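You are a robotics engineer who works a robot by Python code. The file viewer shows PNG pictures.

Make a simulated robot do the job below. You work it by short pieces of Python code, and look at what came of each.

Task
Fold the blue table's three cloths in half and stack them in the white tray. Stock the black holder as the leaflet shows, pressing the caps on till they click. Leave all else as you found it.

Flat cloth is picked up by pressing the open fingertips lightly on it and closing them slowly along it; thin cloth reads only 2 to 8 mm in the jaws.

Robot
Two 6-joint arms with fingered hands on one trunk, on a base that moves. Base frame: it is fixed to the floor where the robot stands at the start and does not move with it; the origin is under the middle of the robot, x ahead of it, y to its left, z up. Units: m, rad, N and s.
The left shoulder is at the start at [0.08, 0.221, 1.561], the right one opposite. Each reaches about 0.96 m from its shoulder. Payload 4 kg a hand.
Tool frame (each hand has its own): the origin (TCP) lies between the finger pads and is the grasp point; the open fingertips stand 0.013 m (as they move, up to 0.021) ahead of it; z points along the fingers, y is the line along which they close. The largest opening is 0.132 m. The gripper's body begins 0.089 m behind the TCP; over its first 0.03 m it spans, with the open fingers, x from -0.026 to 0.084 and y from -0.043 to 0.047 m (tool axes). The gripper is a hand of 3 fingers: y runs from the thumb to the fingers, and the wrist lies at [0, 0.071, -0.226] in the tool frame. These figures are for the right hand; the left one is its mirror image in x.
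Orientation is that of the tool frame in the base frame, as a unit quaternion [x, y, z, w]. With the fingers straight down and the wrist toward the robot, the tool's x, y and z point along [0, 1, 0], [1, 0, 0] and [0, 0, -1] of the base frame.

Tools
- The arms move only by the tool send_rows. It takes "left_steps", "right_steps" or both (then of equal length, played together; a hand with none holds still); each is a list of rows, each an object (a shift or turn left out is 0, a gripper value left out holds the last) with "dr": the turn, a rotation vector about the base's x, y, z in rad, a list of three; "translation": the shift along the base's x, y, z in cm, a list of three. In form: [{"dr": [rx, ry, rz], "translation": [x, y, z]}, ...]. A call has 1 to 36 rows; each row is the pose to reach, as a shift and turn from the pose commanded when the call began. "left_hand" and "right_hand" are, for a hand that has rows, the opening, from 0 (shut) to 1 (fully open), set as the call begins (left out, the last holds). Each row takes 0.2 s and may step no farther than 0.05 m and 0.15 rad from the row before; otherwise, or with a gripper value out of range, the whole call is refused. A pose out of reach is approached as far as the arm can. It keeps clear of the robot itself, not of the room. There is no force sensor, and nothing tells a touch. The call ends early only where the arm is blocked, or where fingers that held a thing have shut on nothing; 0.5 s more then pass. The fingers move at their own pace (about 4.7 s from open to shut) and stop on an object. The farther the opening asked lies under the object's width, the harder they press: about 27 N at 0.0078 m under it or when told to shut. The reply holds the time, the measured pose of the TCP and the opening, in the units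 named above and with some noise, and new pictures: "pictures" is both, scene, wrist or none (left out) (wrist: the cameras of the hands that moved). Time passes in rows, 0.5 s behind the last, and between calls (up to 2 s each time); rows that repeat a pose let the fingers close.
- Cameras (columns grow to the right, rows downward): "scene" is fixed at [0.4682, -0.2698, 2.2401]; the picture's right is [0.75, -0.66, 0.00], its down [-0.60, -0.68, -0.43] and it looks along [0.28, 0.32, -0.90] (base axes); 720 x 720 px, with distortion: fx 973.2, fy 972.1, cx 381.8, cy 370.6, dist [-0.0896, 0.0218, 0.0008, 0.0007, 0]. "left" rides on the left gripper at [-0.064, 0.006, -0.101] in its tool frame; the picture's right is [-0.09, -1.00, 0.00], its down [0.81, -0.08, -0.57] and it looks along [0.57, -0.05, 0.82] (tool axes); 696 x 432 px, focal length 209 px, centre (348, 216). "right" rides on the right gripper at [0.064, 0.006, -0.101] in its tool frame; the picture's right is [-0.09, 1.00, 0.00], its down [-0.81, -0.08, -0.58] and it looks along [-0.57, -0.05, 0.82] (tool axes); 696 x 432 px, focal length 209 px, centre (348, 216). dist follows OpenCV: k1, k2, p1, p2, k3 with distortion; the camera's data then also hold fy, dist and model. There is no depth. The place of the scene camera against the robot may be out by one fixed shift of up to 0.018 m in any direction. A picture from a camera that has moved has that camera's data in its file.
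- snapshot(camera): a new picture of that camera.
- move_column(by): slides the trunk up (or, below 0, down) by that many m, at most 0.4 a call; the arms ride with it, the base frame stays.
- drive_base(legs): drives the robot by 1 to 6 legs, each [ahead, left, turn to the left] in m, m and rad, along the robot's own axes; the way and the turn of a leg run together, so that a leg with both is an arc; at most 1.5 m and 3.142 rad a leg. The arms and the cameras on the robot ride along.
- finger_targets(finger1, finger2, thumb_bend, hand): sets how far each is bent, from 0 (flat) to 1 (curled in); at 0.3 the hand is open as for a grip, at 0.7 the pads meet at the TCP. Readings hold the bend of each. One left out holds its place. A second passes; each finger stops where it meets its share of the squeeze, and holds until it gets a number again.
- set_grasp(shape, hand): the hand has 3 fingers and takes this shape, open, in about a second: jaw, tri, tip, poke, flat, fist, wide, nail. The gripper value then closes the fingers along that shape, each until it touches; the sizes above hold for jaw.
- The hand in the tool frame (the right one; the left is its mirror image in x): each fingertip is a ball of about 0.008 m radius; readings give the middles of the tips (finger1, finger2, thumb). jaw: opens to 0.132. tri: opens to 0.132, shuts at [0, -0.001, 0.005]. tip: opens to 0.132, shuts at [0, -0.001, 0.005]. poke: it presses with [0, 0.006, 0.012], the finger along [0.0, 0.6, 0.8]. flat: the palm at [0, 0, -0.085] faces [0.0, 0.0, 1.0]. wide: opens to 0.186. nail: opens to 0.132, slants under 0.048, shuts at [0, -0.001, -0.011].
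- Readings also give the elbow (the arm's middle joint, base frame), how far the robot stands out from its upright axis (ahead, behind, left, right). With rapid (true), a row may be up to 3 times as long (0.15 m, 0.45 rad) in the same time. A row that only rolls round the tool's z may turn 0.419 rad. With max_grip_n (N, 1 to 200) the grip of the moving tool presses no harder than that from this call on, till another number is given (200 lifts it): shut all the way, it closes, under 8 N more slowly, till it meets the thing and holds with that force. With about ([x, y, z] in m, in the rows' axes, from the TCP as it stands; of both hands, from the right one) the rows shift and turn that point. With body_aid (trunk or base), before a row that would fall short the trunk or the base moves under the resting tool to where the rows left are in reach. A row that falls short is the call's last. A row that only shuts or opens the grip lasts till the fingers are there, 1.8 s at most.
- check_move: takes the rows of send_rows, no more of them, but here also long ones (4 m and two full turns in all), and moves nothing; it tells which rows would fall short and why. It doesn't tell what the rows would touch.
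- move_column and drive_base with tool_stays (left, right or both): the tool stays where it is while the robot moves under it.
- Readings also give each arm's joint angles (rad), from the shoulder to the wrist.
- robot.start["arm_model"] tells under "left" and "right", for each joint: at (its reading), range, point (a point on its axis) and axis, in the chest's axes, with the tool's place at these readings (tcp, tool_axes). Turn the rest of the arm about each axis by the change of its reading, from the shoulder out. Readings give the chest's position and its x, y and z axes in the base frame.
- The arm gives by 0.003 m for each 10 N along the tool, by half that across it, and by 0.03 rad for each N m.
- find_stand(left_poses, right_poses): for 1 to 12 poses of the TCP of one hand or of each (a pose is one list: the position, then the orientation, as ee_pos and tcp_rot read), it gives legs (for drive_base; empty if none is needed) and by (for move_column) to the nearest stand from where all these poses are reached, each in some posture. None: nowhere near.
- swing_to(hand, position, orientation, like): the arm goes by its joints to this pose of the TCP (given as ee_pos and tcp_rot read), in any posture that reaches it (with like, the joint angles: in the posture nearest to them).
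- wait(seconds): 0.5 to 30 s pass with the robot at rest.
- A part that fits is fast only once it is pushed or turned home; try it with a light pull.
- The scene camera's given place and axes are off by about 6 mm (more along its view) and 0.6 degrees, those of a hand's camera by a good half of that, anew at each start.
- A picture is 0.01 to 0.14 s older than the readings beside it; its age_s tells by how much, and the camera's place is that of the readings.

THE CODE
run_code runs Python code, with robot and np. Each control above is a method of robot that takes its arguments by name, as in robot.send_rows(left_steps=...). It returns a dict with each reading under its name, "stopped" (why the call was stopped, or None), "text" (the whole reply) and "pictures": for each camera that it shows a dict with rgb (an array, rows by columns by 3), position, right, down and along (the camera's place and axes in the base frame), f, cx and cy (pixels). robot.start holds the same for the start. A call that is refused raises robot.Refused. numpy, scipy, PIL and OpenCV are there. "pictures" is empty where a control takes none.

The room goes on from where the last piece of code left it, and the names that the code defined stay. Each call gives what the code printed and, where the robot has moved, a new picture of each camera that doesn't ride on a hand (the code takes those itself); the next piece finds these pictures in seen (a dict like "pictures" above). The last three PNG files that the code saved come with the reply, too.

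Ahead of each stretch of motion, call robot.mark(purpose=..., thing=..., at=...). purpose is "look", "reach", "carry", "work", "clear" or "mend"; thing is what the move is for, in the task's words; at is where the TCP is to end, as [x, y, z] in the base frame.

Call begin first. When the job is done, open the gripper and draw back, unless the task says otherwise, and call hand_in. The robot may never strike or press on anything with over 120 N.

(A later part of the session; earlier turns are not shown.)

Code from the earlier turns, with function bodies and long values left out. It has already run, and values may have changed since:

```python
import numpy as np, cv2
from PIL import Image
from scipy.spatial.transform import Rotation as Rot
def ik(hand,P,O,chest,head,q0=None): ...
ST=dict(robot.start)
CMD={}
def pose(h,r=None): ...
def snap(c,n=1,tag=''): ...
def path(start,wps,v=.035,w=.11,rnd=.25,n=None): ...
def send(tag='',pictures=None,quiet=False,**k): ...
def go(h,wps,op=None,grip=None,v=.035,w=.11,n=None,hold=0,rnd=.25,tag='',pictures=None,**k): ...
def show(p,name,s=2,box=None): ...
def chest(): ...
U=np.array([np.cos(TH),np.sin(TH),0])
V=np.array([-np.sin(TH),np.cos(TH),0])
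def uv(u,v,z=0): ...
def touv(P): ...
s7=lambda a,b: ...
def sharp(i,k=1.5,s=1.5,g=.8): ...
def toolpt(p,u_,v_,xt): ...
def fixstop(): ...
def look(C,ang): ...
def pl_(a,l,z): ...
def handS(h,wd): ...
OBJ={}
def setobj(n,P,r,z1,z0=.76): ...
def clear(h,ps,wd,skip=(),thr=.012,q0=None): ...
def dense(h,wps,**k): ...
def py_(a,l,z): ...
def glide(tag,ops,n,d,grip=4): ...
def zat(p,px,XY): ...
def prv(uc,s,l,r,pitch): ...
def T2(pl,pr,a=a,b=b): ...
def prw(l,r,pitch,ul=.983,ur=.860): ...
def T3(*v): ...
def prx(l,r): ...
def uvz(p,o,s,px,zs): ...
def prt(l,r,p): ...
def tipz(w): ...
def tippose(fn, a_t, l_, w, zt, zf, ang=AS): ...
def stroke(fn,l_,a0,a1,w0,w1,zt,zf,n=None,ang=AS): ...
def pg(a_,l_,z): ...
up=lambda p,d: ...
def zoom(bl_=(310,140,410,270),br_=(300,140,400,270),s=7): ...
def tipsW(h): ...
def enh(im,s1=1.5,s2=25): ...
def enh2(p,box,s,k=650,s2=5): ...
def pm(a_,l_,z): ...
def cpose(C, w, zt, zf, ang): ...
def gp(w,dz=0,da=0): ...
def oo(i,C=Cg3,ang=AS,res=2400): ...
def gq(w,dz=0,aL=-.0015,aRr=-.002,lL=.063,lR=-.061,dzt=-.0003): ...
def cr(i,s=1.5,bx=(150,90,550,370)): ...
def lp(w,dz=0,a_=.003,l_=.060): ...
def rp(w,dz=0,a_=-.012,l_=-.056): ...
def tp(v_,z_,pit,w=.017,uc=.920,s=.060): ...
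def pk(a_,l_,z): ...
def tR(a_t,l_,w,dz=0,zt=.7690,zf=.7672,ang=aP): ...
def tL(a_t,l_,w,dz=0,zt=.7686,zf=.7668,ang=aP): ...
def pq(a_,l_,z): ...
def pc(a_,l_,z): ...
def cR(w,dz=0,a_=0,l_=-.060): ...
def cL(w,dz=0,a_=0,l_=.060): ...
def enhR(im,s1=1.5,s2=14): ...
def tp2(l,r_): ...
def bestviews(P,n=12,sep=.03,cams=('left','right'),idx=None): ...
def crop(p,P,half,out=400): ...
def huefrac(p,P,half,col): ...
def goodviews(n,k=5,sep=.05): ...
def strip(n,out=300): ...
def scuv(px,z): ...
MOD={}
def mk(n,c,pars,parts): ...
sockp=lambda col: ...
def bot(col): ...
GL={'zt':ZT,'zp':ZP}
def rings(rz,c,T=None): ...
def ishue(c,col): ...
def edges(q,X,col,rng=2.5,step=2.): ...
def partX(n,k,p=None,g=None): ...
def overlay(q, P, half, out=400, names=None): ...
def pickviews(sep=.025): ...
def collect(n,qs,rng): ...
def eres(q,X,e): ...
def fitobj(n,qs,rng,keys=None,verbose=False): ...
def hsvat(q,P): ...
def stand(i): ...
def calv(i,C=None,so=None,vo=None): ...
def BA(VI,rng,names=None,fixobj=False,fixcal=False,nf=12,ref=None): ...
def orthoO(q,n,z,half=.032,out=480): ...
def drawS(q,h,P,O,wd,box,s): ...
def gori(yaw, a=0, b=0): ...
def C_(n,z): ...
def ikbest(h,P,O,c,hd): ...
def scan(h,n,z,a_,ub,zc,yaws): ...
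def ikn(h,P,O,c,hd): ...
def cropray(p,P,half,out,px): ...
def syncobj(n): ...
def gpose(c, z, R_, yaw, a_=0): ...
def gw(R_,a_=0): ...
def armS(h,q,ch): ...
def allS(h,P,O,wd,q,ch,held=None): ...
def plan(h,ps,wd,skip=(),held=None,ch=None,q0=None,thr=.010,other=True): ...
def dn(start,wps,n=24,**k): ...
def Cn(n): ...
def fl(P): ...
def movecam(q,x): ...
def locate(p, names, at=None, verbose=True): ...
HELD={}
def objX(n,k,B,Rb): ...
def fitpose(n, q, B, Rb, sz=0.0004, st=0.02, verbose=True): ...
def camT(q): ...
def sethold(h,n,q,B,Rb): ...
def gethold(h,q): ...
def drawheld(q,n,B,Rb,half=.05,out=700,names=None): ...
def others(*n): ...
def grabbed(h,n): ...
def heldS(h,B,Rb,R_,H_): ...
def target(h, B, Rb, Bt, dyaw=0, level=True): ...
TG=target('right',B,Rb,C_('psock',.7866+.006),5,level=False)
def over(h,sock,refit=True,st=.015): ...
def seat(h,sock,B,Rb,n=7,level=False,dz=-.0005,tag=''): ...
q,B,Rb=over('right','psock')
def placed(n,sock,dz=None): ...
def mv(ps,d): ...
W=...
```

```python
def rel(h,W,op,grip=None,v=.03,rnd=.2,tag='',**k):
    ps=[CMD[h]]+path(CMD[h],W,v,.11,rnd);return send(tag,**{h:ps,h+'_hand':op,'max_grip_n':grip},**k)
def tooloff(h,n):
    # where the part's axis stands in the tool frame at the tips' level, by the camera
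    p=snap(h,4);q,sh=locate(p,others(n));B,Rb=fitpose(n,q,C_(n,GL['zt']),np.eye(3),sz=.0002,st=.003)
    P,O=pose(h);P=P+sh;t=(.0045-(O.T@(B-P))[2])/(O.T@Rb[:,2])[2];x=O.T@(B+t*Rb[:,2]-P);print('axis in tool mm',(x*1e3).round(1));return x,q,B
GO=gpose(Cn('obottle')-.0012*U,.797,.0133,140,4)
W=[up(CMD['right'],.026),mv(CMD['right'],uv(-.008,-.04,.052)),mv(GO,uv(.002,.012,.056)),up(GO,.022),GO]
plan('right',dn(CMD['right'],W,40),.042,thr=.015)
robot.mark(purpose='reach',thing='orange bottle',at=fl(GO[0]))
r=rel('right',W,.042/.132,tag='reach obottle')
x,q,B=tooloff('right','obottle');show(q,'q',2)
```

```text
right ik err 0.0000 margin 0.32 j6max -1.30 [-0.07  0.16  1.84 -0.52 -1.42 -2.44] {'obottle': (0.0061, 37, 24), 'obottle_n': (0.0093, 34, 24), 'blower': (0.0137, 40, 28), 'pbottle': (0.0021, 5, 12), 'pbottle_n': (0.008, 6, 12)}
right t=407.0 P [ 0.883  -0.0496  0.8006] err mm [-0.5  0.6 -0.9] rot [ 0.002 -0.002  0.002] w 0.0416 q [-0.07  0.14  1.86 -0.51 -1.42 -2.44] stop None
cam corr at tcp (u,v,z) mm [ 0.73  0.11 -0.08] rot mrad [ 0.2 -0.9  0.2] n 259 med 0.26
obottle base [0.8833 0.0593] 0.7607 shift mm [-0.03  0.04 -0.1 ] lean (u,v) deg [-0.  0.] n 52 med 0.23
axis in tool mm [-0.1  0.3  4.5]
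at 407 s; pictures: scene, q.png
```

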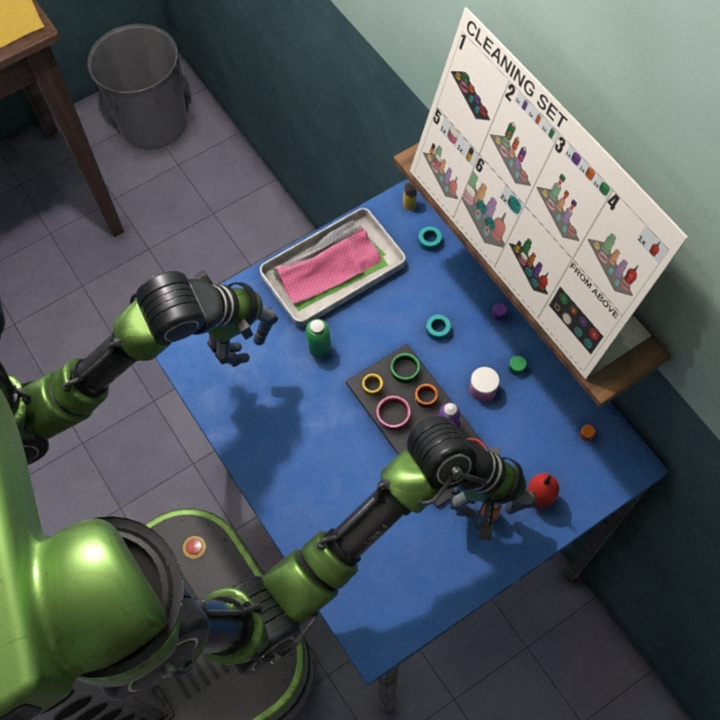

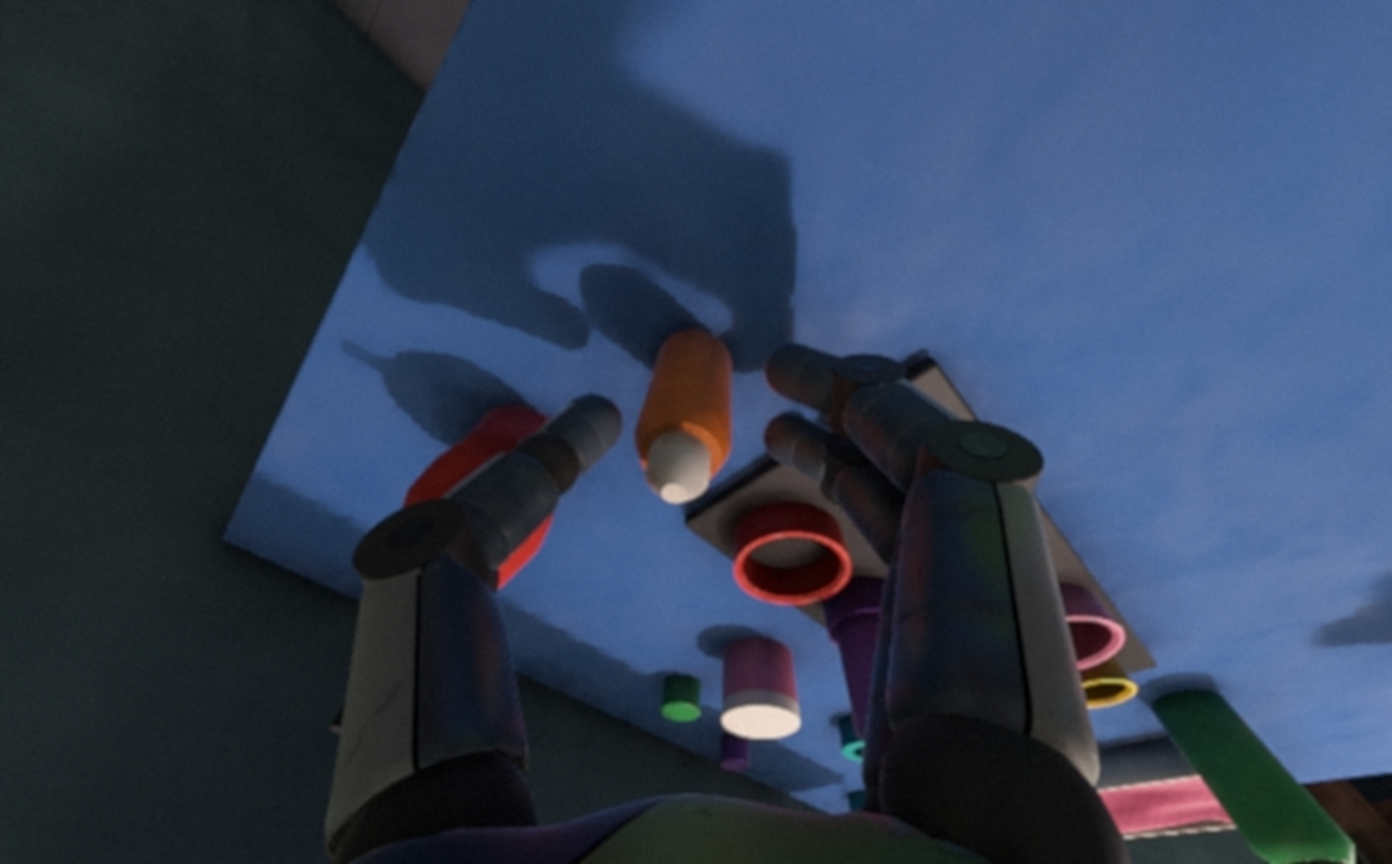

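```python
r=go('right',[CMD['right']],op=0,grip=9,n=1,tag='close obottle');print(ST['right_fingertips'])
q,B,Rb,sh=grabbed('right','obottle')
HS=heldS('right',B,Rb,.0135,.066)
TG=target('right',B,Rb,C_('osock',.7866+.006),26,level=False)
W=[up(CMD['right'],.03),(uv(.868,.11,.866),gori(146,4)),(uv(.868,.21,.874),gori(157,4)),mv(TG,uv(-.006,-.004,.026)),TG]
plan('right',dn(CMD['right'],W,40),.022,held=HS,thr=.02);
```

```text
right t=408.8 P [ 0.883  -0.0498  0.8007] err mm [-0.5  0.4 -0.8] rot [ 0.002 -0.002  0.002] w 0.0196 q [-0.07  0.14  1.86 -0.51 -1.42 -2.44] stop None
[[0.0121, 0.0167, 0.0058], [-0.0116, 0.0166, 0.0048], [0.0002, -0.0191, 0.0034]]
cam corr at tcp (u,v,z) mm [ 0.99 -0.09 -0.3 ] rot mrad [ 0.9 -1.1  0.9] n 263 med 0.28
obottle base [0.8815 0.0607] 0.7609 shift mm [-1.83  1.48  0.06] lean (u,v) deg [-1.   1.4] n 51 med 0.28
right ik err 0.0000 margin 0.41 j6max -1.41 [-0.44  0.34  1.68 -0.47 -1.41 -2.52] {'osock': (-0.0002, 40, 44), 'blower': (0.0169, 0, 29), 'pbottle': (0.0073, 30, 44), 'pbottle_n': (0.009, 30, 24), 'holder': (0.0184, 40, 44), 'table': (-0.0059, 0, 44)}
at 409 s; pictures: scene, g.png
```

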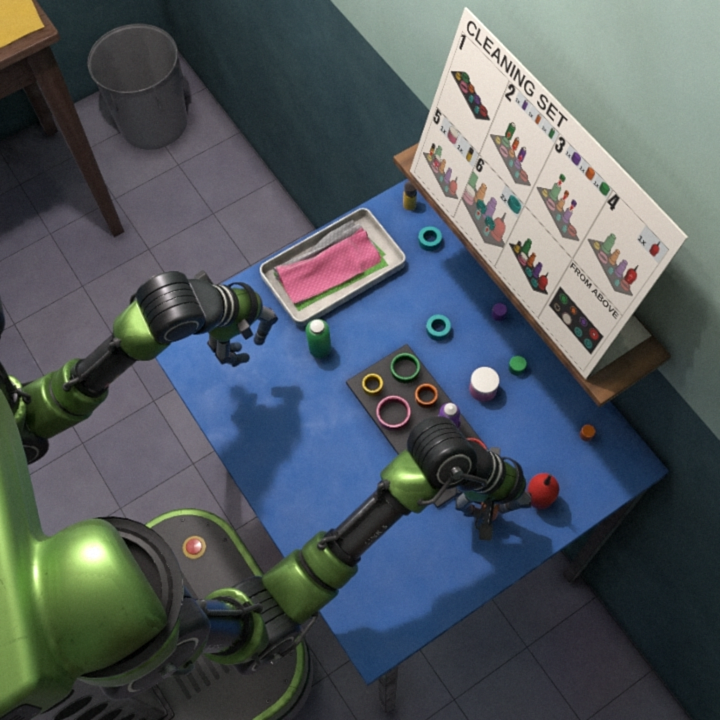

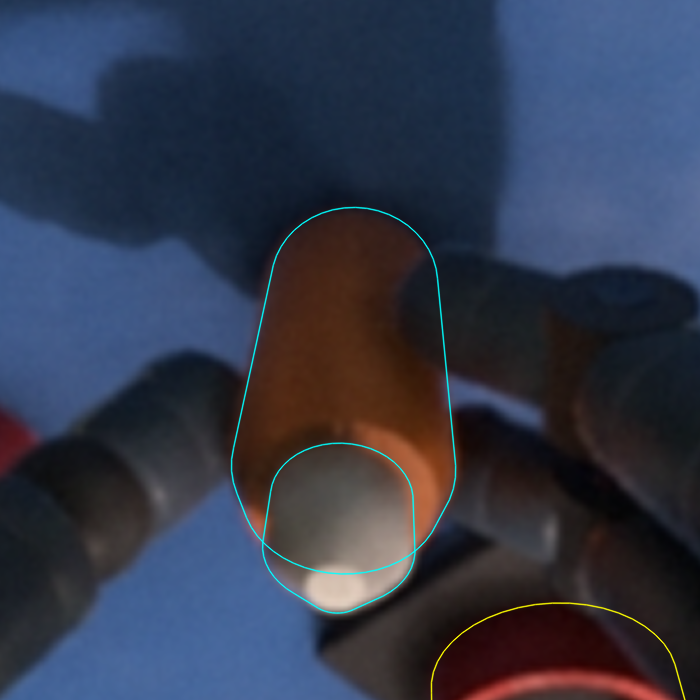

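```python
W=[up(CMD['right'],.03),(uv(.864,.11,.868),gori(146,4)),(uv(.860,.222,.877),gori(157,4)),mv(TG,uv(-.006,0,.028)),TG]
plan('right',dn(CMD['right'],W,40),.022,held=HS,thr=.02)
robot.mark(purpose='carry',thing='orange bottle',at=fl(TG[0]-[0,0,.0245]))
r=go('right',W,v=.028,rnd=.25,tag='carry obottle')
q,B,Rb=over('right','osock')
```

```text
right ik err 0.0000 margin 0.39 j6max -1.41 [-0.44  0.34  1.68 -0.47 -1.41 -2.52] {'osock': (-0.0002, 40, 44), 'blower': (0.0169, 0, 29), 'pbottle': (0.0166, 30, 44), 'pbottle_n': (0.0163, 30, 24), 'holder': (0.0184, 40, 44), 'table': (-0.0059, 0, 44)}
right t=412.1 P [0.9415 0.1572 0.8325] err mm [-0.4  0.9 -0.7] rot [-0.002 -0.002  0.003] w 0.0196 q [-0.45  0.33  1.7  -0.47 -1.41 -2.52] stop None
cam corr at tcp (u,v,z) mm [1.77 0.08 0.14] rot mrad [ 0.3 -1.7 -0.1] n 329 med 0.24
predicted off (u,v) mm [0.58 1.11] z 0.793 lean [-1.5  1.1]
obottle base [0.9144 0.2728] 0.7931 shift mm [ 0.54 -0.33  0.04] lean (u,v) deg [-2.4  1.4] n 50 med 0.32
measured off (u,v) mm [1.12 0.77]
at 412 s; pictures: scene, g.png
```

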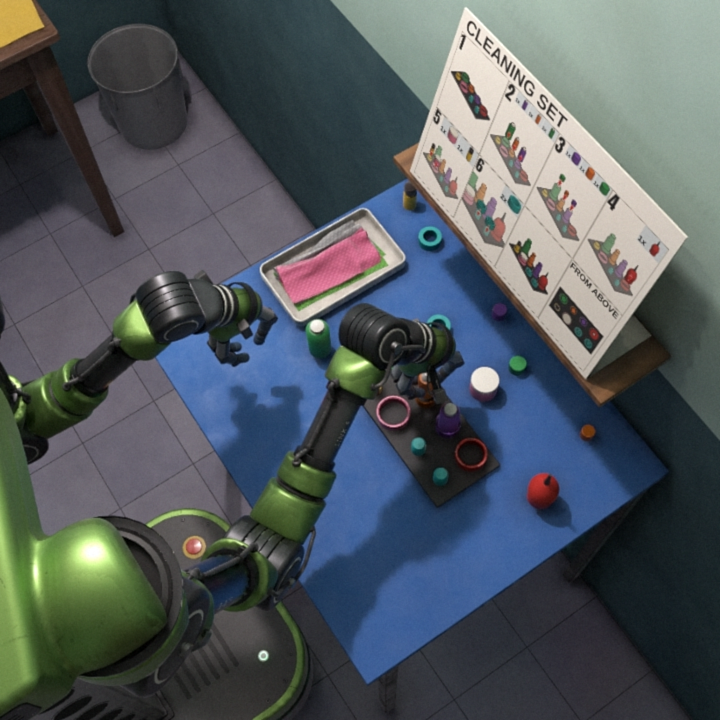

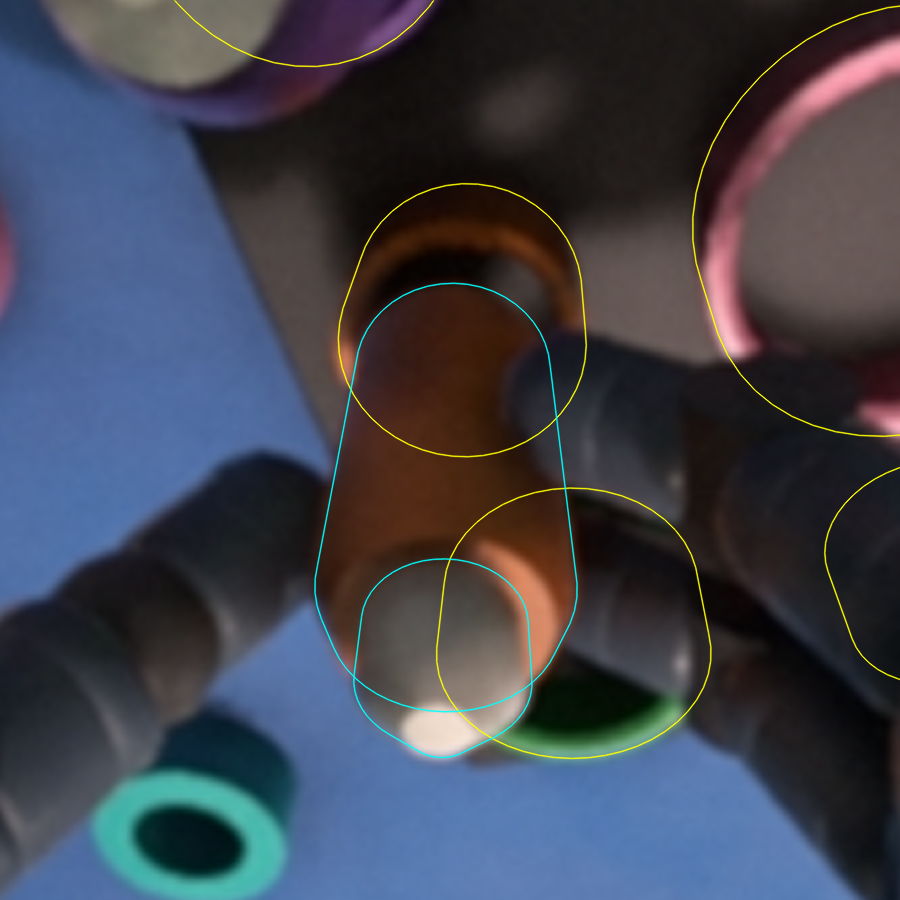

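```python
def half(Rb,f=.6): return Rot.from_rotvec(f*Rot.from_matrix(Rb).as_rotvec()*[1,1,0]).as_matrix() if False else Rot.from_rotvec(f*np.cross([0,0,1.],Rb[:,2])).as_matrix()
r=seat('right','osock',B,half(Rb),level=True,tag='seat obottle')
q,B,Rb=over('right','osock')
```

```text
right t=414.2 P [0.9412 0.156  0.8079] err mm [-0.4  1.   0.2] rot [-0.001 -0.005  0.003] w 0.0192 q [-0.44  0.31  1.66 -0.45 -1.36 -2.5 ] stop None
cam corr at tcp (u,v,z) mm [1.66 0.04 0.25] rot mrad [ 1.1 -1.6  0.5] n 321 med 0.2
predicted off (u,v) mm [-0.37  0.55] z 0.7686 lean [-0.3  0.2]
obottle base [0.9131 0.273 ] 0.7686 shift mm [0.18 0.41 0.03] lean (u,v) deg [ 0.5 -0.2] n 44 med 0.4
measured off (u,v) mm [-0.19  0.97]
at 414 s; pictures: scene, g.png
```

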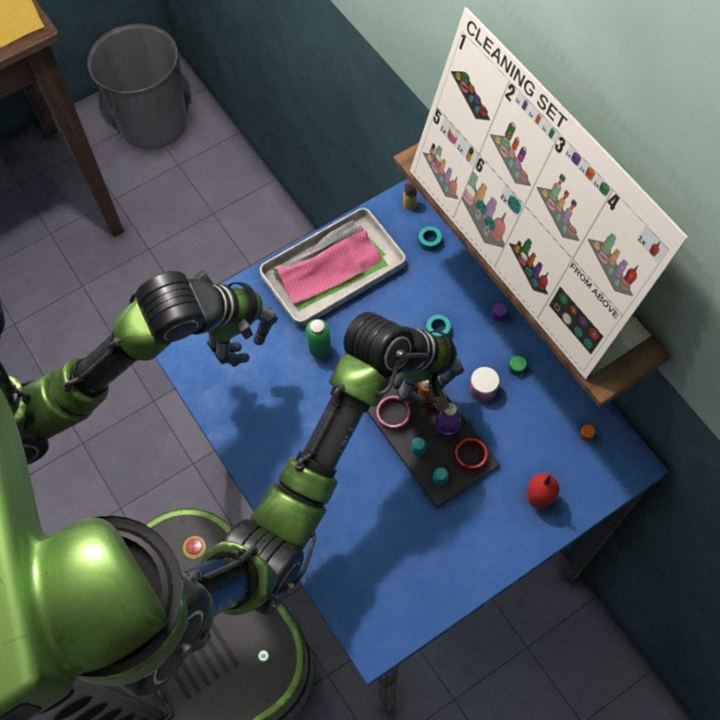

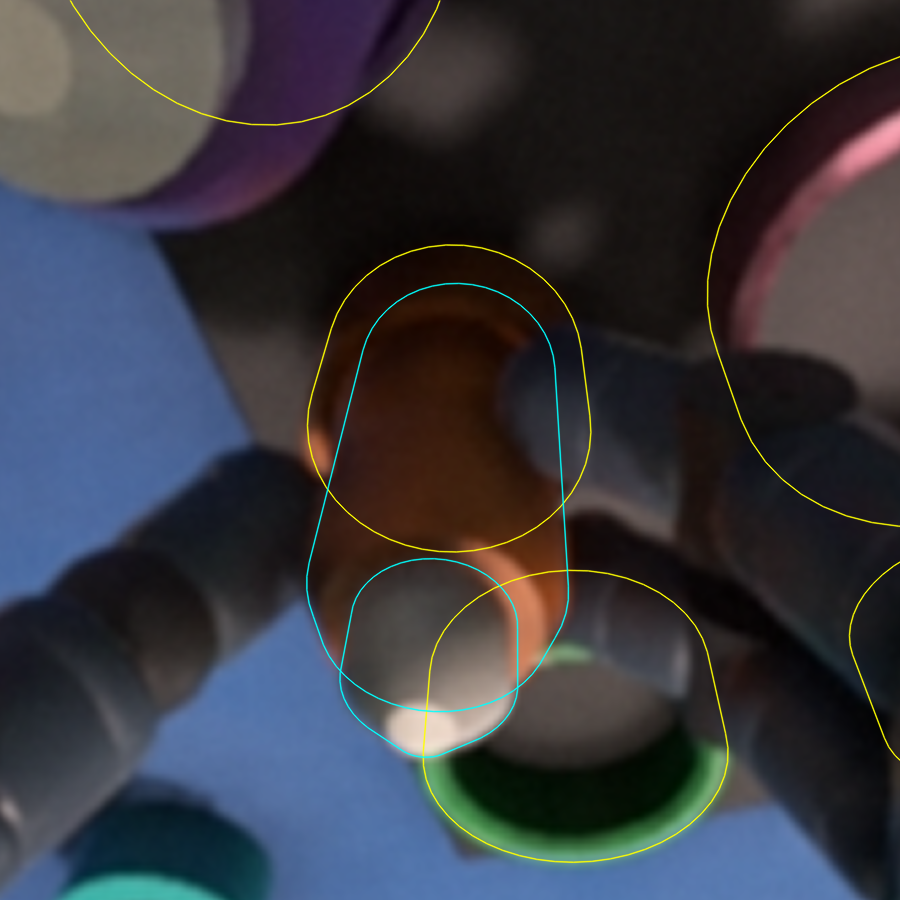

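```python
placed('obottle','osock')
def both(Wl,Wr,opl=None,opr=None,hl=0,hr=0,v=.03,rnd=.2,tag='',grip=None,dry=False):
    pl=[CMD['left']]*hl+path(CMD['left'],Wl,v,.11,rnd);pr=[CMD['right']]*hr+path(CMD['right'],Wr,v,.11,rnd);n=max(len(pl),len(pr))
    pl=[CMD['left']]*hl+path(CMD['left'],Wl,v,.11,rnd,n-hl);pr=[CMD['right']]*hr+path(CMD['right'],Wr,v,.11,rnd,n-hr)
    ql,qr=np.array(ST['left_joint angles']),np.array(ST['right_joint angles']);ch=chest();dm=(9,)
    for i,(l,r_) in enumerate(zip(pl,pr)):
        ql=ik('left',*l,*ch,ql)[0];qr=ik('right',*r_,*ch,qr)[0];A_=allS('left',*l,.05,ql,ch);B_=allS('right',*r_,.05,qr,ch)
        d=(np.linalg.norm(A_[:,None,:3]-B_[None,:,:3],axis=2)-A_[:,None,3]-B_[None,:,3]).min();dm=min(dm,(round(d,3),i))
    print('rows',n,'gap between arms',dm)
    if dry or dm[0]<.02: return None
    return send(tag,left=pl,right=pr,left_hand=opl,right_hand=opr,max_grip_n=grip)
GOC=gpose(Cn('ocap')-.0013*U,.7735,.0103,158,12)
HOC=(uv(1.02,.082,.835),GOC[1])
Wr=[up(CMD['right'],.05),mv(CMD['right'],uv(.02,-.03,.072)),(uv(.985,.14,.868),gori(160,12)),HOC]
GG=gpose(Cn('gbottle'),.815,.0188,200,4)
Wl=[(uv(.745,.462,.885),gori(188,4)),mv(GG,uv(-.006,0,.064)),up(GG,.025),GG]
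plan('right',dn(CMD['right'],Wr,40),.038,thr=.015,other=False);plan('left',dn(CMD['left'],Wl,40),.054,thr=.015,other=False)
both(Wl,Wr,hr=1,hl=1,dry=True)
```

```text
right ik err 0.0000 margin 0.35 j6max -1.13 [-0.08  0.42  1.53 -0.41 -1.13 -2.66] {'osock': (0.0092, 0, 12), 'ksock': (0.0099, 0, 0), 'pbottle_n': (0.0131, 18, 0), 'obottle': (0.0035, 4, 12), 'obottle_n': (0.0047, 7, 12), 'shelf': (0.01, 40, 38)}
left ik err 0.0000 margin 0.06 j6max -1.44 [-0.29  0.03  2.06 -0.43 -1.44 -2.59] {'gbottle': (0.0071, 35, 24), 'gbottle_n': (0.012, 30, 24)}
rows 13 gap between arms (np.float64(0.119), 3)
at 414 s; pictures: none, as the robot has not moved
```

```python
HOC=(uv(1.008,.085,.83),GOC[1])
Wr=[up(CMD['right'],.05),mv(CMD['right'],uv(.018,-.03,.074)),(uv(.975,.145,.87),gori(160,12)),HOC]
qq=plan('right',dn(CMD['right'],Wr,40),.04,thr=.02,other=False)
plan('right',dn(HOC,[mv(GOC,uv(-.012,0,.028)),up(GOC,.012),GOC],30),.034,thr=.02,other=False,q0=qq)
robot.mark(purpose='reach',thing='green bottle',at=fl(GG[0]))
r=both(Wl,Wr,opl=.054/.132,opr=.04/.132,hr=1,hl=1,v=.026,tag='reach gbottle')
x,q,B=tooloff('left','gbottle');b=snap('right',3);show(np.vstack([q['rgb'],b['rgb']]),'q',1.6)
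```

```text
right ik err 0.0000 margin 0.35 j6max -1.13 [-0.09  0.38  1.57 -0.41 -1.13 -2.65] {'osock': (0.0096, 0, 12), 'ksock': (0.0093, 0, 0), 'blower': (0.0179, 40, 0), 'pbottle_n': (0.0143, 19, 0), 'obottle': (0.0045, 4, 12), 'obottle_n': (0.006, 7, 12)}
right ik err 0.0000 margin 0.35 j6max -0.86 [-0.06  0.6   1.06 -0.47 -0.86 -2.54] {'blower': (0.0178, 0, 0), 'ocap': (0.0041, 27, 24), 'shelf': (-0.0064, 19, 39), 'leaflet': (0.003, 19, 39), 'brR': (0.0043, 28, 38), 'table': (-0.0011, 30, 0)}
rows 14 gap between arms (np.float64(0.117), 3)
left t=419.1 P [0.8716 0.3454 0.8192] err mm [-0.4  0.6 -0.3] rot [-0.001  0.    -0.001] w 0.0536 q [-0.3   0.01  2.08 -0.43 -1.44 -2.59] stop None
right t=419.1 P [ 1.0107 -0.0385  0.8286] err mm [-0.1  0.8 -1.4] rot [ 0.     0.    -0.001] w 0.0396 q [-0.09  0.37  1.59 -0.42 -1.14 -2.65] stop None
cam corr at tcp (u,v,z) mm [-0.34 -0.09  0.35] rot mrad [ 1.5 -2.8 -0.1] n 528 med 0.16
gbottle base [0.8224 0.4491] 0.7609 shift mm [-0.    0.15  0.05] lean (u,v) deg [ 0. -0.] n 99 med 0.25
axis in tool mm [0.6 0.4 4.5]
at 419 s; pictures: scene, q.png
```

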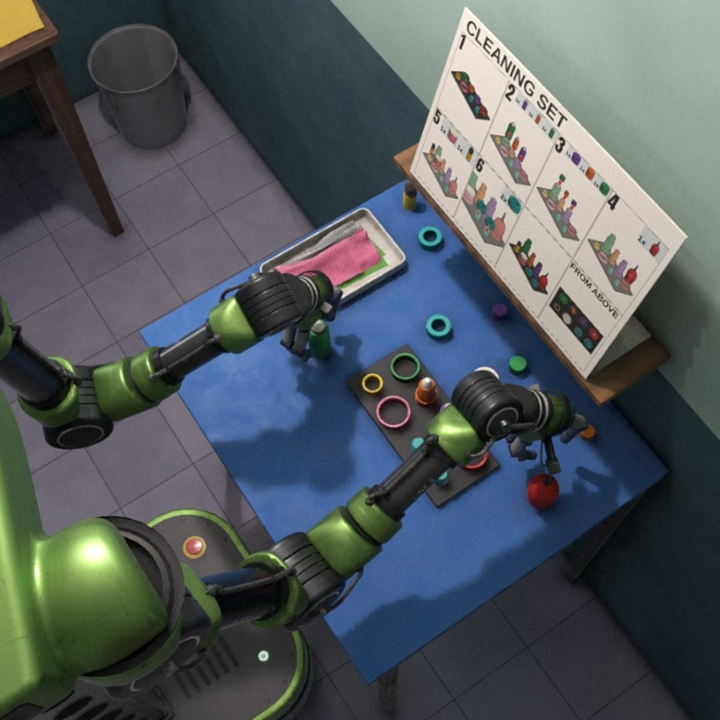

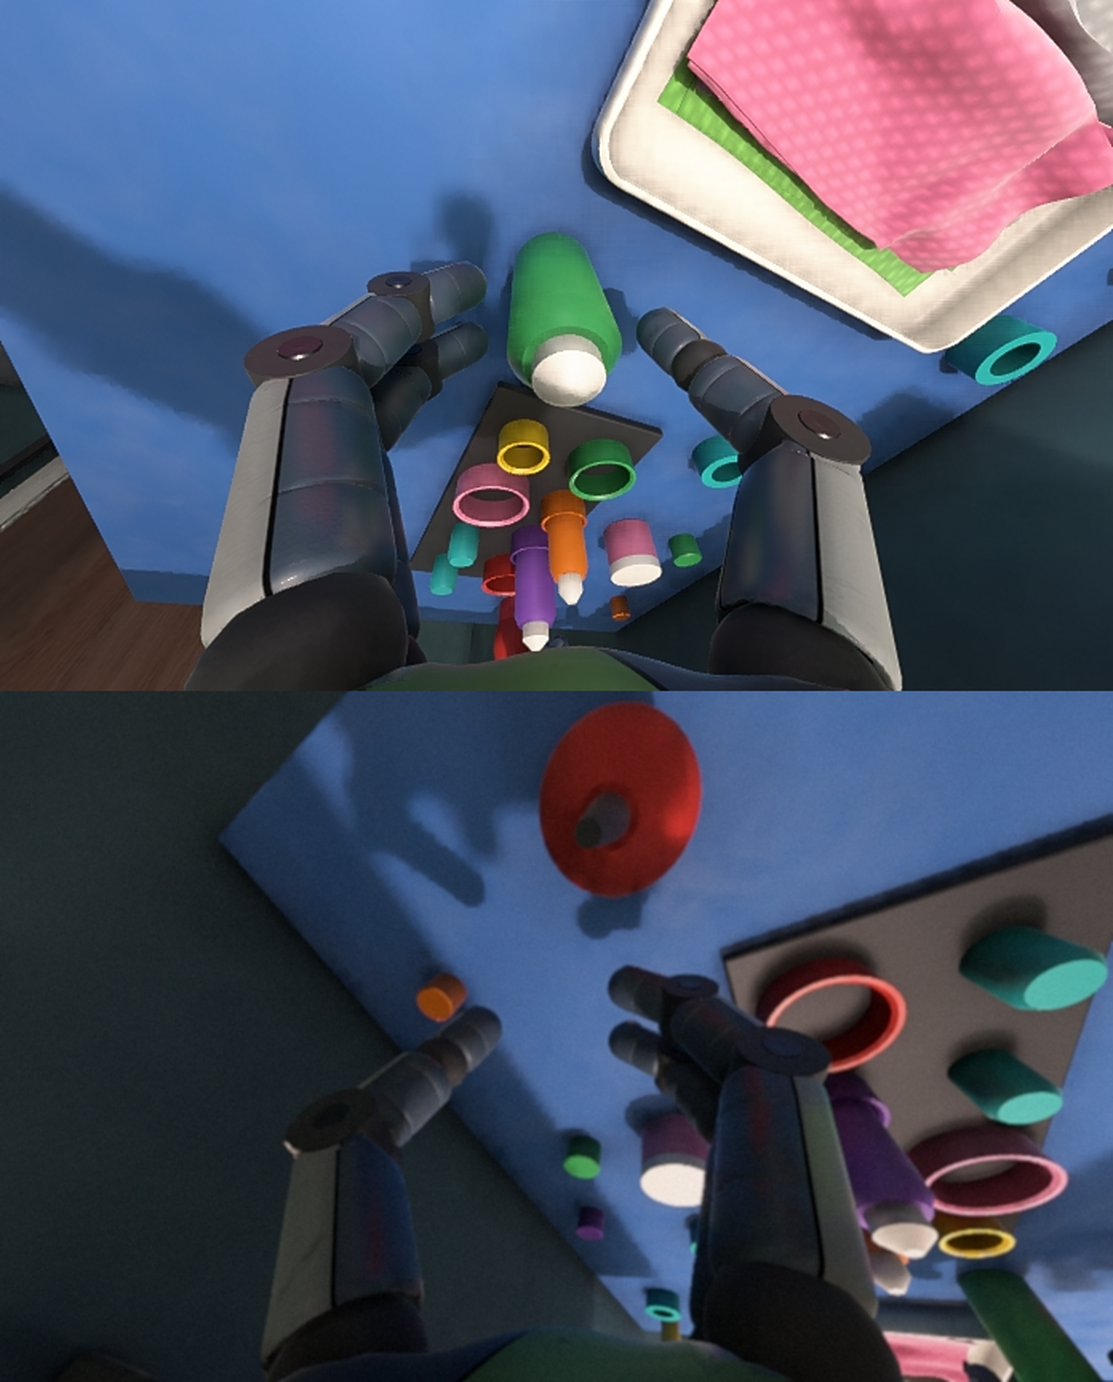

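```python
r=go('left',[CMD['left']],op=0,grip=10,n=1,tag='close gbottle');print(ST['left_fingertips'])
q,B,Rb,sh=grabbed('left','gbottle')
HS=heldS('left',B,Rb,.019,.085)
TG=target('left',B,Rb,C_('gsock',.7866+.006),-4,level=False)
W=[up(CMD['left'],.02),mv(CMD['left'],uv(.014,-.014,.046)),up(TG,.016),TG]
plan('left',dn(CMD['left'],W,40),.034,held=HS,thr=.02)
if ST['left_width']>.028:
    robot.mark(purpose='carry',thing='green bottle',at=fl(TG[0]-[0,0,.0245]))
    r=go('left',W,v=.026,rnd=.25,tag='carry gbottle')
    q,B,Rb=over('left','gsock')
```

```text
left t=420.8 P [0.8715 0.3455 0.8191] err mm [-0.5  0.7 -0.4] rot [-0.001  0.    -0.001] w 0.0316 q [-0.3   0.01  2.08 -0.43 -1.44 -2.59] stop None
[[-0.0121, 0.0222, 0.0047], [0.0118, 0.0237, 0.0052], [0.0002, -0.0239, 0.0029]]
cam corr at tcp (u,v,z) mm [-0.34  0.02  0.28] rot mrad [ 1.4 -2.7 -0.1] n 514 med 0.14
gbottle base [0.823  0.4492] 0.7609 shift mm [0.59 0.28 0.07] lean (u,v) deg [-1.5 -0.9] n 90 med 0.2
left ik err 0.0000 margin 0.39 j6max -1.44 [-0.46  0.36  1.71 -0.49 -1.46 -2.51] {'gsock': (-0.0031, 40, 44), 'holder': (0.0153, 40, 44), 'table': (-0.009, 0, 44)}
left t=423.3 P [0.9472 0.2177 0.8509] err mm [-0.3  0.5 -0.2] rot [ 0.    -0.001  0.004] w 0.0308 q [-0.47  0.35  1.73 -0.49 -1.47 -2.51] stop None
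cam corr at tcp (u,v,z) mm [-0.35  0.01  0.14] rot mrad [ 1.1 -1.5  0. ] n 440 med 0.2
predicted off (u,v) mm [ 0.04 -0.2 ] z 0.7927 lean [-1.5 -0.8]
gbottle base [0.9165 0.3338] 0.7918 shift mm [ 2.8   2.16 -0.86] lean (u,v) deg [-4.8 -3.7] n 85 med 0.88
measured off (u,v) mm [2.84 1.97]
at 423 s; pictures: scene, g.png
```

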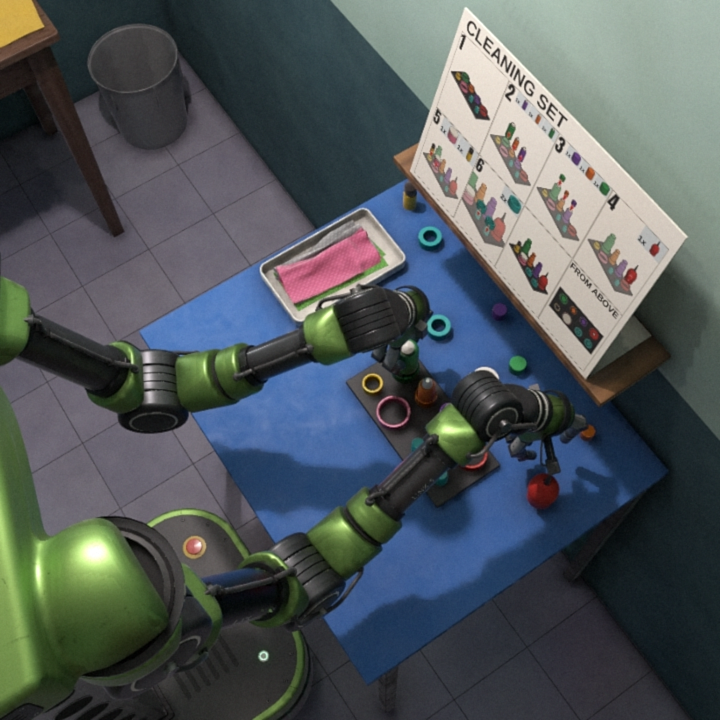

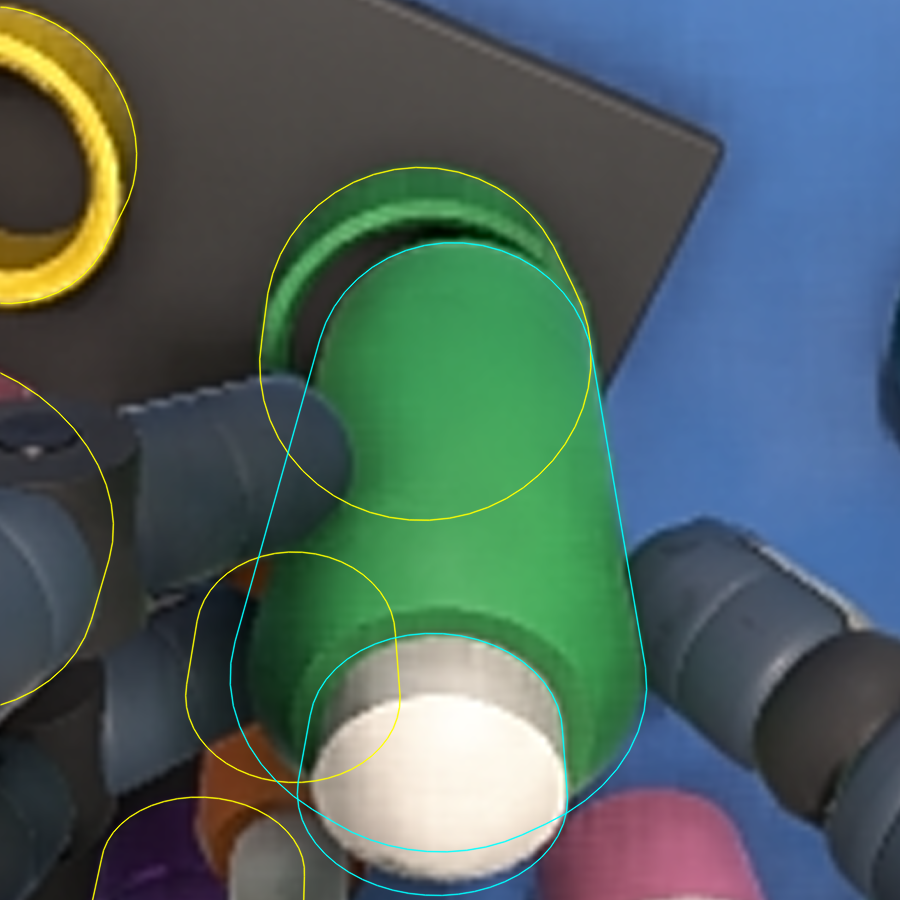

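```python
p=snap('left',4);q,sh=locate(p,others('gbottle'));B2,Rb2=fitpose('gbottle',q,B-[0,0,.003],Rb,sz=.006,st=.05)
B2,Rb2=fitpose('gbottle',q,B2,Rb2,sz=.006,st=.05)
print('off',((touv(B2)-touv(Cn('gsock')))*1e3).round(2))
b=snap('right',4);qb,_=locate(b,others('gbottle'))
Image.fromarray(np.hstack([drawheld(q,'gbottle',B2,Rb2,.055,800),drawheld(qb,'gbottle',B2,Rb2,.07,800)])).save('g.png')
print(ST['left_fingertips'],ST['clock'])
```

```text
cam corr at tcp (u,v,z) mm [-0.36  0.    0.14] rot mrad [ 1.2 -1.6 -0. ] n 440 med 0.19
gbottle base [0.9177 0.3335] 0.7866 shift mm [ 1.25 -0.29 -2.22] lean (u,v) deg [-4.1 -5.8] n 95 med 0.19
gbottle base [0.9177 0.3335] 0.7866 shift mm [ 0.   -0.04 -0.02] lean (u,v) deg [-4.1 -5.7] n 94 med 0.18
off [4.09 1.64]
cam corr at tcp (u,v,z) mm [1.1  0.1  0.48] rot mrad [ 0.4 -2.4  0.1] n 342 med 0.29
[[-0.0119, 0.0194, 0.0042], [0.012, 0.0245, 0.0054], [-0.0004, -0.0226, 0.0038]] 423.3
at 423 s; pictures: g.png
```

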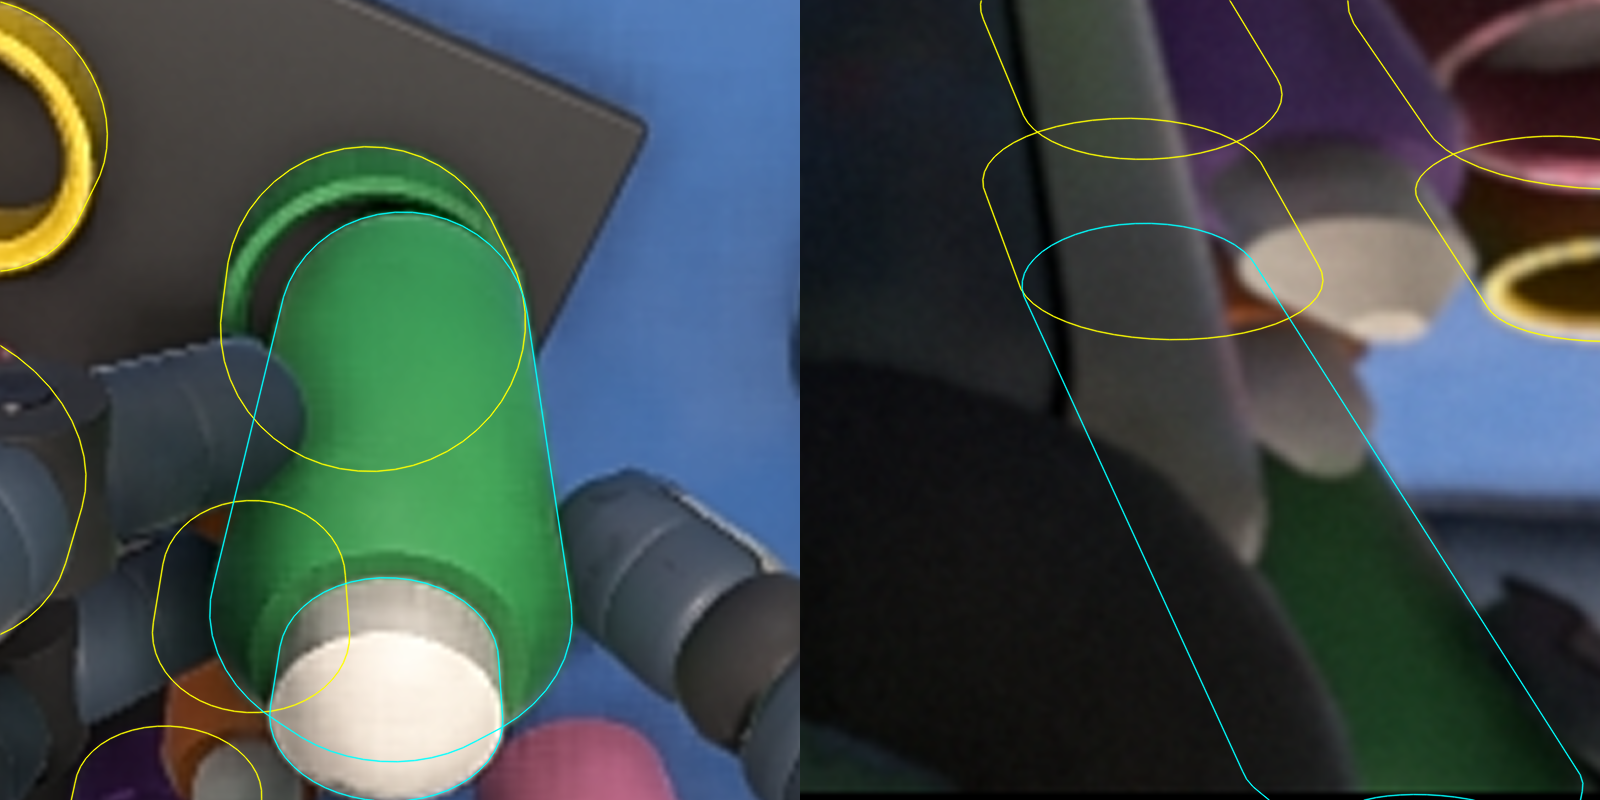

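```python
sethold('left','gbottle',q,B2,Rb2)
T1=target('left',B2,Rb2,C_('gsock',.7880),0,True)
plan('left',dn(CMD['left'],[T1],6),.032,thr=.02)
robot.mark(purpose='carry',thing='green bottle',at=fl(T1[0]-[0,0,.02]))
r=go('left',[T1],op=0,grip=16,n=4,tag='level gbottle');print(ST['left_fingertips'])
def over(h,sock,sz=.003,st=.04,half=.055):
    n=HELD[h][0];p=snap(h,6);q,sh=locate(p,others(n));B,Rb=gethold(h,q)
    print('predicted off (u,v) mm',((touv(B)-touv(Cn(sock)))*1e3).round(2),'z',B[2].round(4),'lean',np.degrees([Rb[:,2]@U,Rb[:,2]@V]).round(1))
    B,Rb=fitpose(n,q,B,Rb,sz=sz,st=st);print('measured off (u,v) mm',((touv(B)-touv(Cn(sock)))*1e3).round(2))
    Image.fromarray(drawheld(q,n,B,Rb,half,900)).save('g.png');return q,B,Rb
q,B,Rb=over('left','gsock')
```

```text
left ik err 0.0000 margin 0.48 j6max -1.46 [-0.4   0.38  1.71 -0.35 -1.5  -2.52] {}
left t=424.4 P [0.9483 0.2229 0.8522] err mm [-0.3  1.  -0.3] rot [0.002 0.    0.003] w 0.0304 q [-0.4   0.37  1.73 -0.35 -1.51 -2.52] stop None
[[-0.0119, 0.0194, 0.0042], [0.012, 0.0245, 0.0054], [-0.0004, -0.0226, 0.0038]]
cam corr at tcp (u,v,z) mm [-0.32  0.06  0.31] rot mrad [ 0.7 -1.9  0.5] n 430 med 0.18
predicted off (u,v) mm [-0.08  0.54] z 0.788 lean [-0.  -0.1]
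gbottle base [0.913  0.3315] 0.7884 shift mm [-0.59 -0.83  0.45] lean (u,v) deg [0.4 0.6] n 71 med 0.22
measured off (u,v) mm [-0.66 -0.28]
at 424 s; pictures: scene, g.png
```

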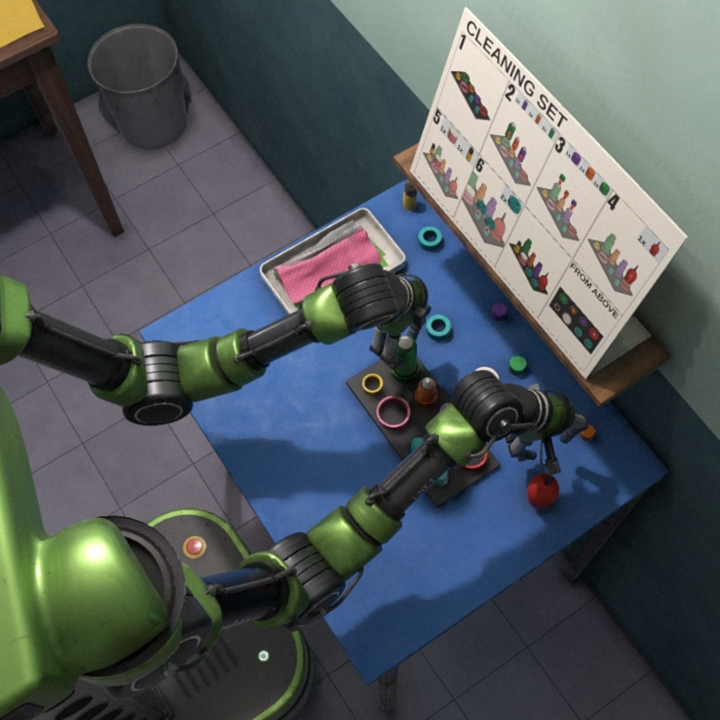

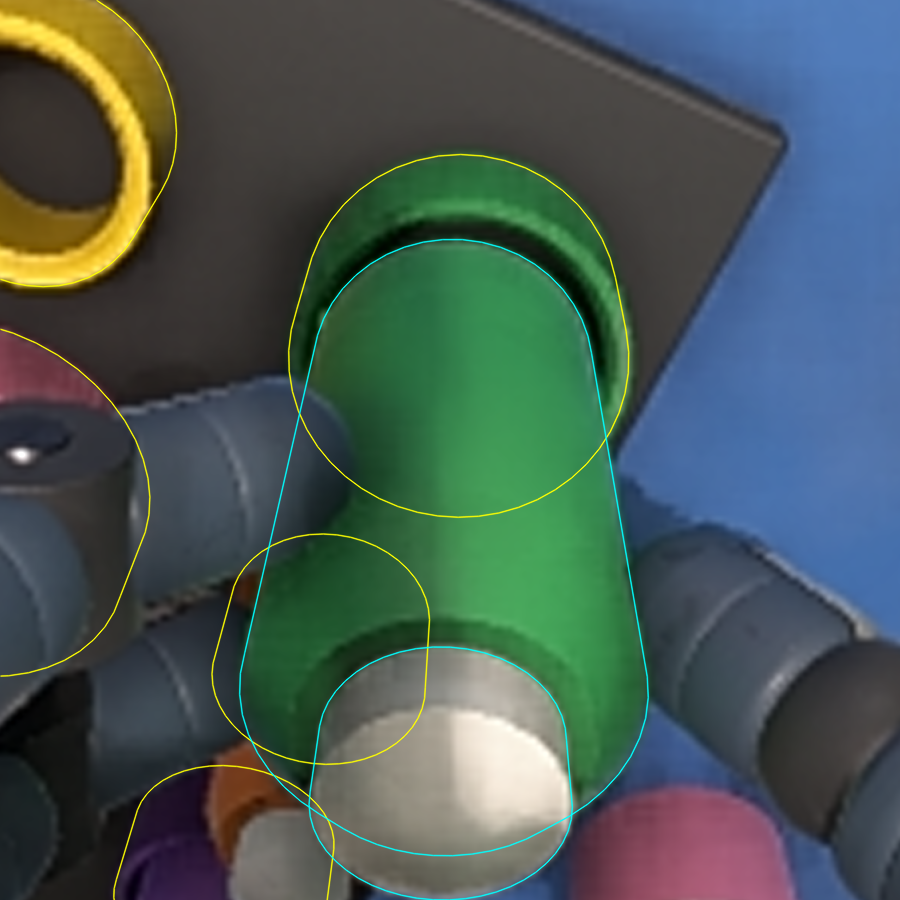

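```python
T1=target('left',B,Rb,C_('gsock',GL['zp']-.0003),0,False)
r=go('left',[T1],n=6,tag='seat gbottle')
q,B,Rb=over('left','gsock')
placed('gbottle','gsock')
# plan the purple cap's grasp under the shelf
for yaw,a_ in((180,14),(180,16),(185,16),(180,18),(190,18)):
    G=gpose(Cn('pcap'),.7698+gw(.0122)*0+.5*.0364*np.tan(np.radians(a_)),.0122,yaw,a_)
    print(yaw,a_,end=' ');plan('left',[G,up(G,.008),mv(G,uv(-.01,0,.018))],.03,thr=.02,other=False,q0=[-.33,.59,0,1.,-.5,-.75,-2.5])
```

```text
left t=426.2 P [0.9489 0.2224 0.832 ] err mm [-0.4  0.3 -0. ] rot [ 0.001 -0.001  0.003] w 0.0304 q [-0.4   0.35  1.69 -0.36 -1.46 -2.5 ] stop None
cam corr at tcp (u,v,z) mm [-0.21  0.15  0.29] rot mrad [ 0.5 -1.6  0.5] n 439 med 0.18
predicted off (u,v) mm [0.74 0.26] z 0.7679 lean [-0.1 -0.1]
gbottle base [0.9138 0.3305] 0.7685 shift mm [-0.58 -1.62  0.6 ] lean (u,v) deg [0.4 1.2] n 64 med 0.26
measured off (u,v) mm [ 0.16 -1.35]
180 14 left ik err 0.0000 margin 0.33 j6max -0.67 [-0.33  0.69  0.95 -0.38 -0.76 -2.67] {'pcap': (0.0028, 0, 24), 'shelf': (-0.0047, 1, 40), 'leaflet': (0.0046, 1, 40), 'wall': (0.0183, 1, 31), 'table': (-0.0006, 0, 0)}
180 16 left ik err 0.0000 margin 0.35 j6max -0.65 [-0.33  0.66  0.98 -0.4  -0.73 -2.65] {'pcap': (0.0026, 0, 24), 'shelf': (0.0008, 2, 39), 'leaflet': (0.0097, 2, 39), 'table': (-0.0007, 0, 0)}
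185 16 left ik err 0.0000 margin 0.50 j6max -0.69 [-0.35  0.68  0.95 -0.51 -0.77 -2.51] {'pcap': (0.0026, 0, 24), 'shelf': (0.0008, 2, 39), 'leaflet': (0.0096, 2, 39), 'table': (-0.0007, 0, 0)}
180 18 left ik err 0.0000 margin 0.37 j6max -0.63 [-0.33  0.64  1.01 -0.43 -0.71 -2.63] {'pcap': (0.0025, 0, 24), 'shelf': (0.004, 2, 39), 'leaflet': (0.0131, 2, 39), 'table': (-0.0008, 0, 0)}
190 18 left ik err 0.0000 margin 0.66 j6max -0.72 [-0.37  0.68  0.95 -0.65 -0.79 -2.35] {'pcap': (0.0025, 0, 24), 'shelf': (0.0037, 2, 39), 'leaflet': (0.0128, 2, 39), 'table': (-0.0008, 0, 0)}
at 426 s; pictures: scene, g.png
```

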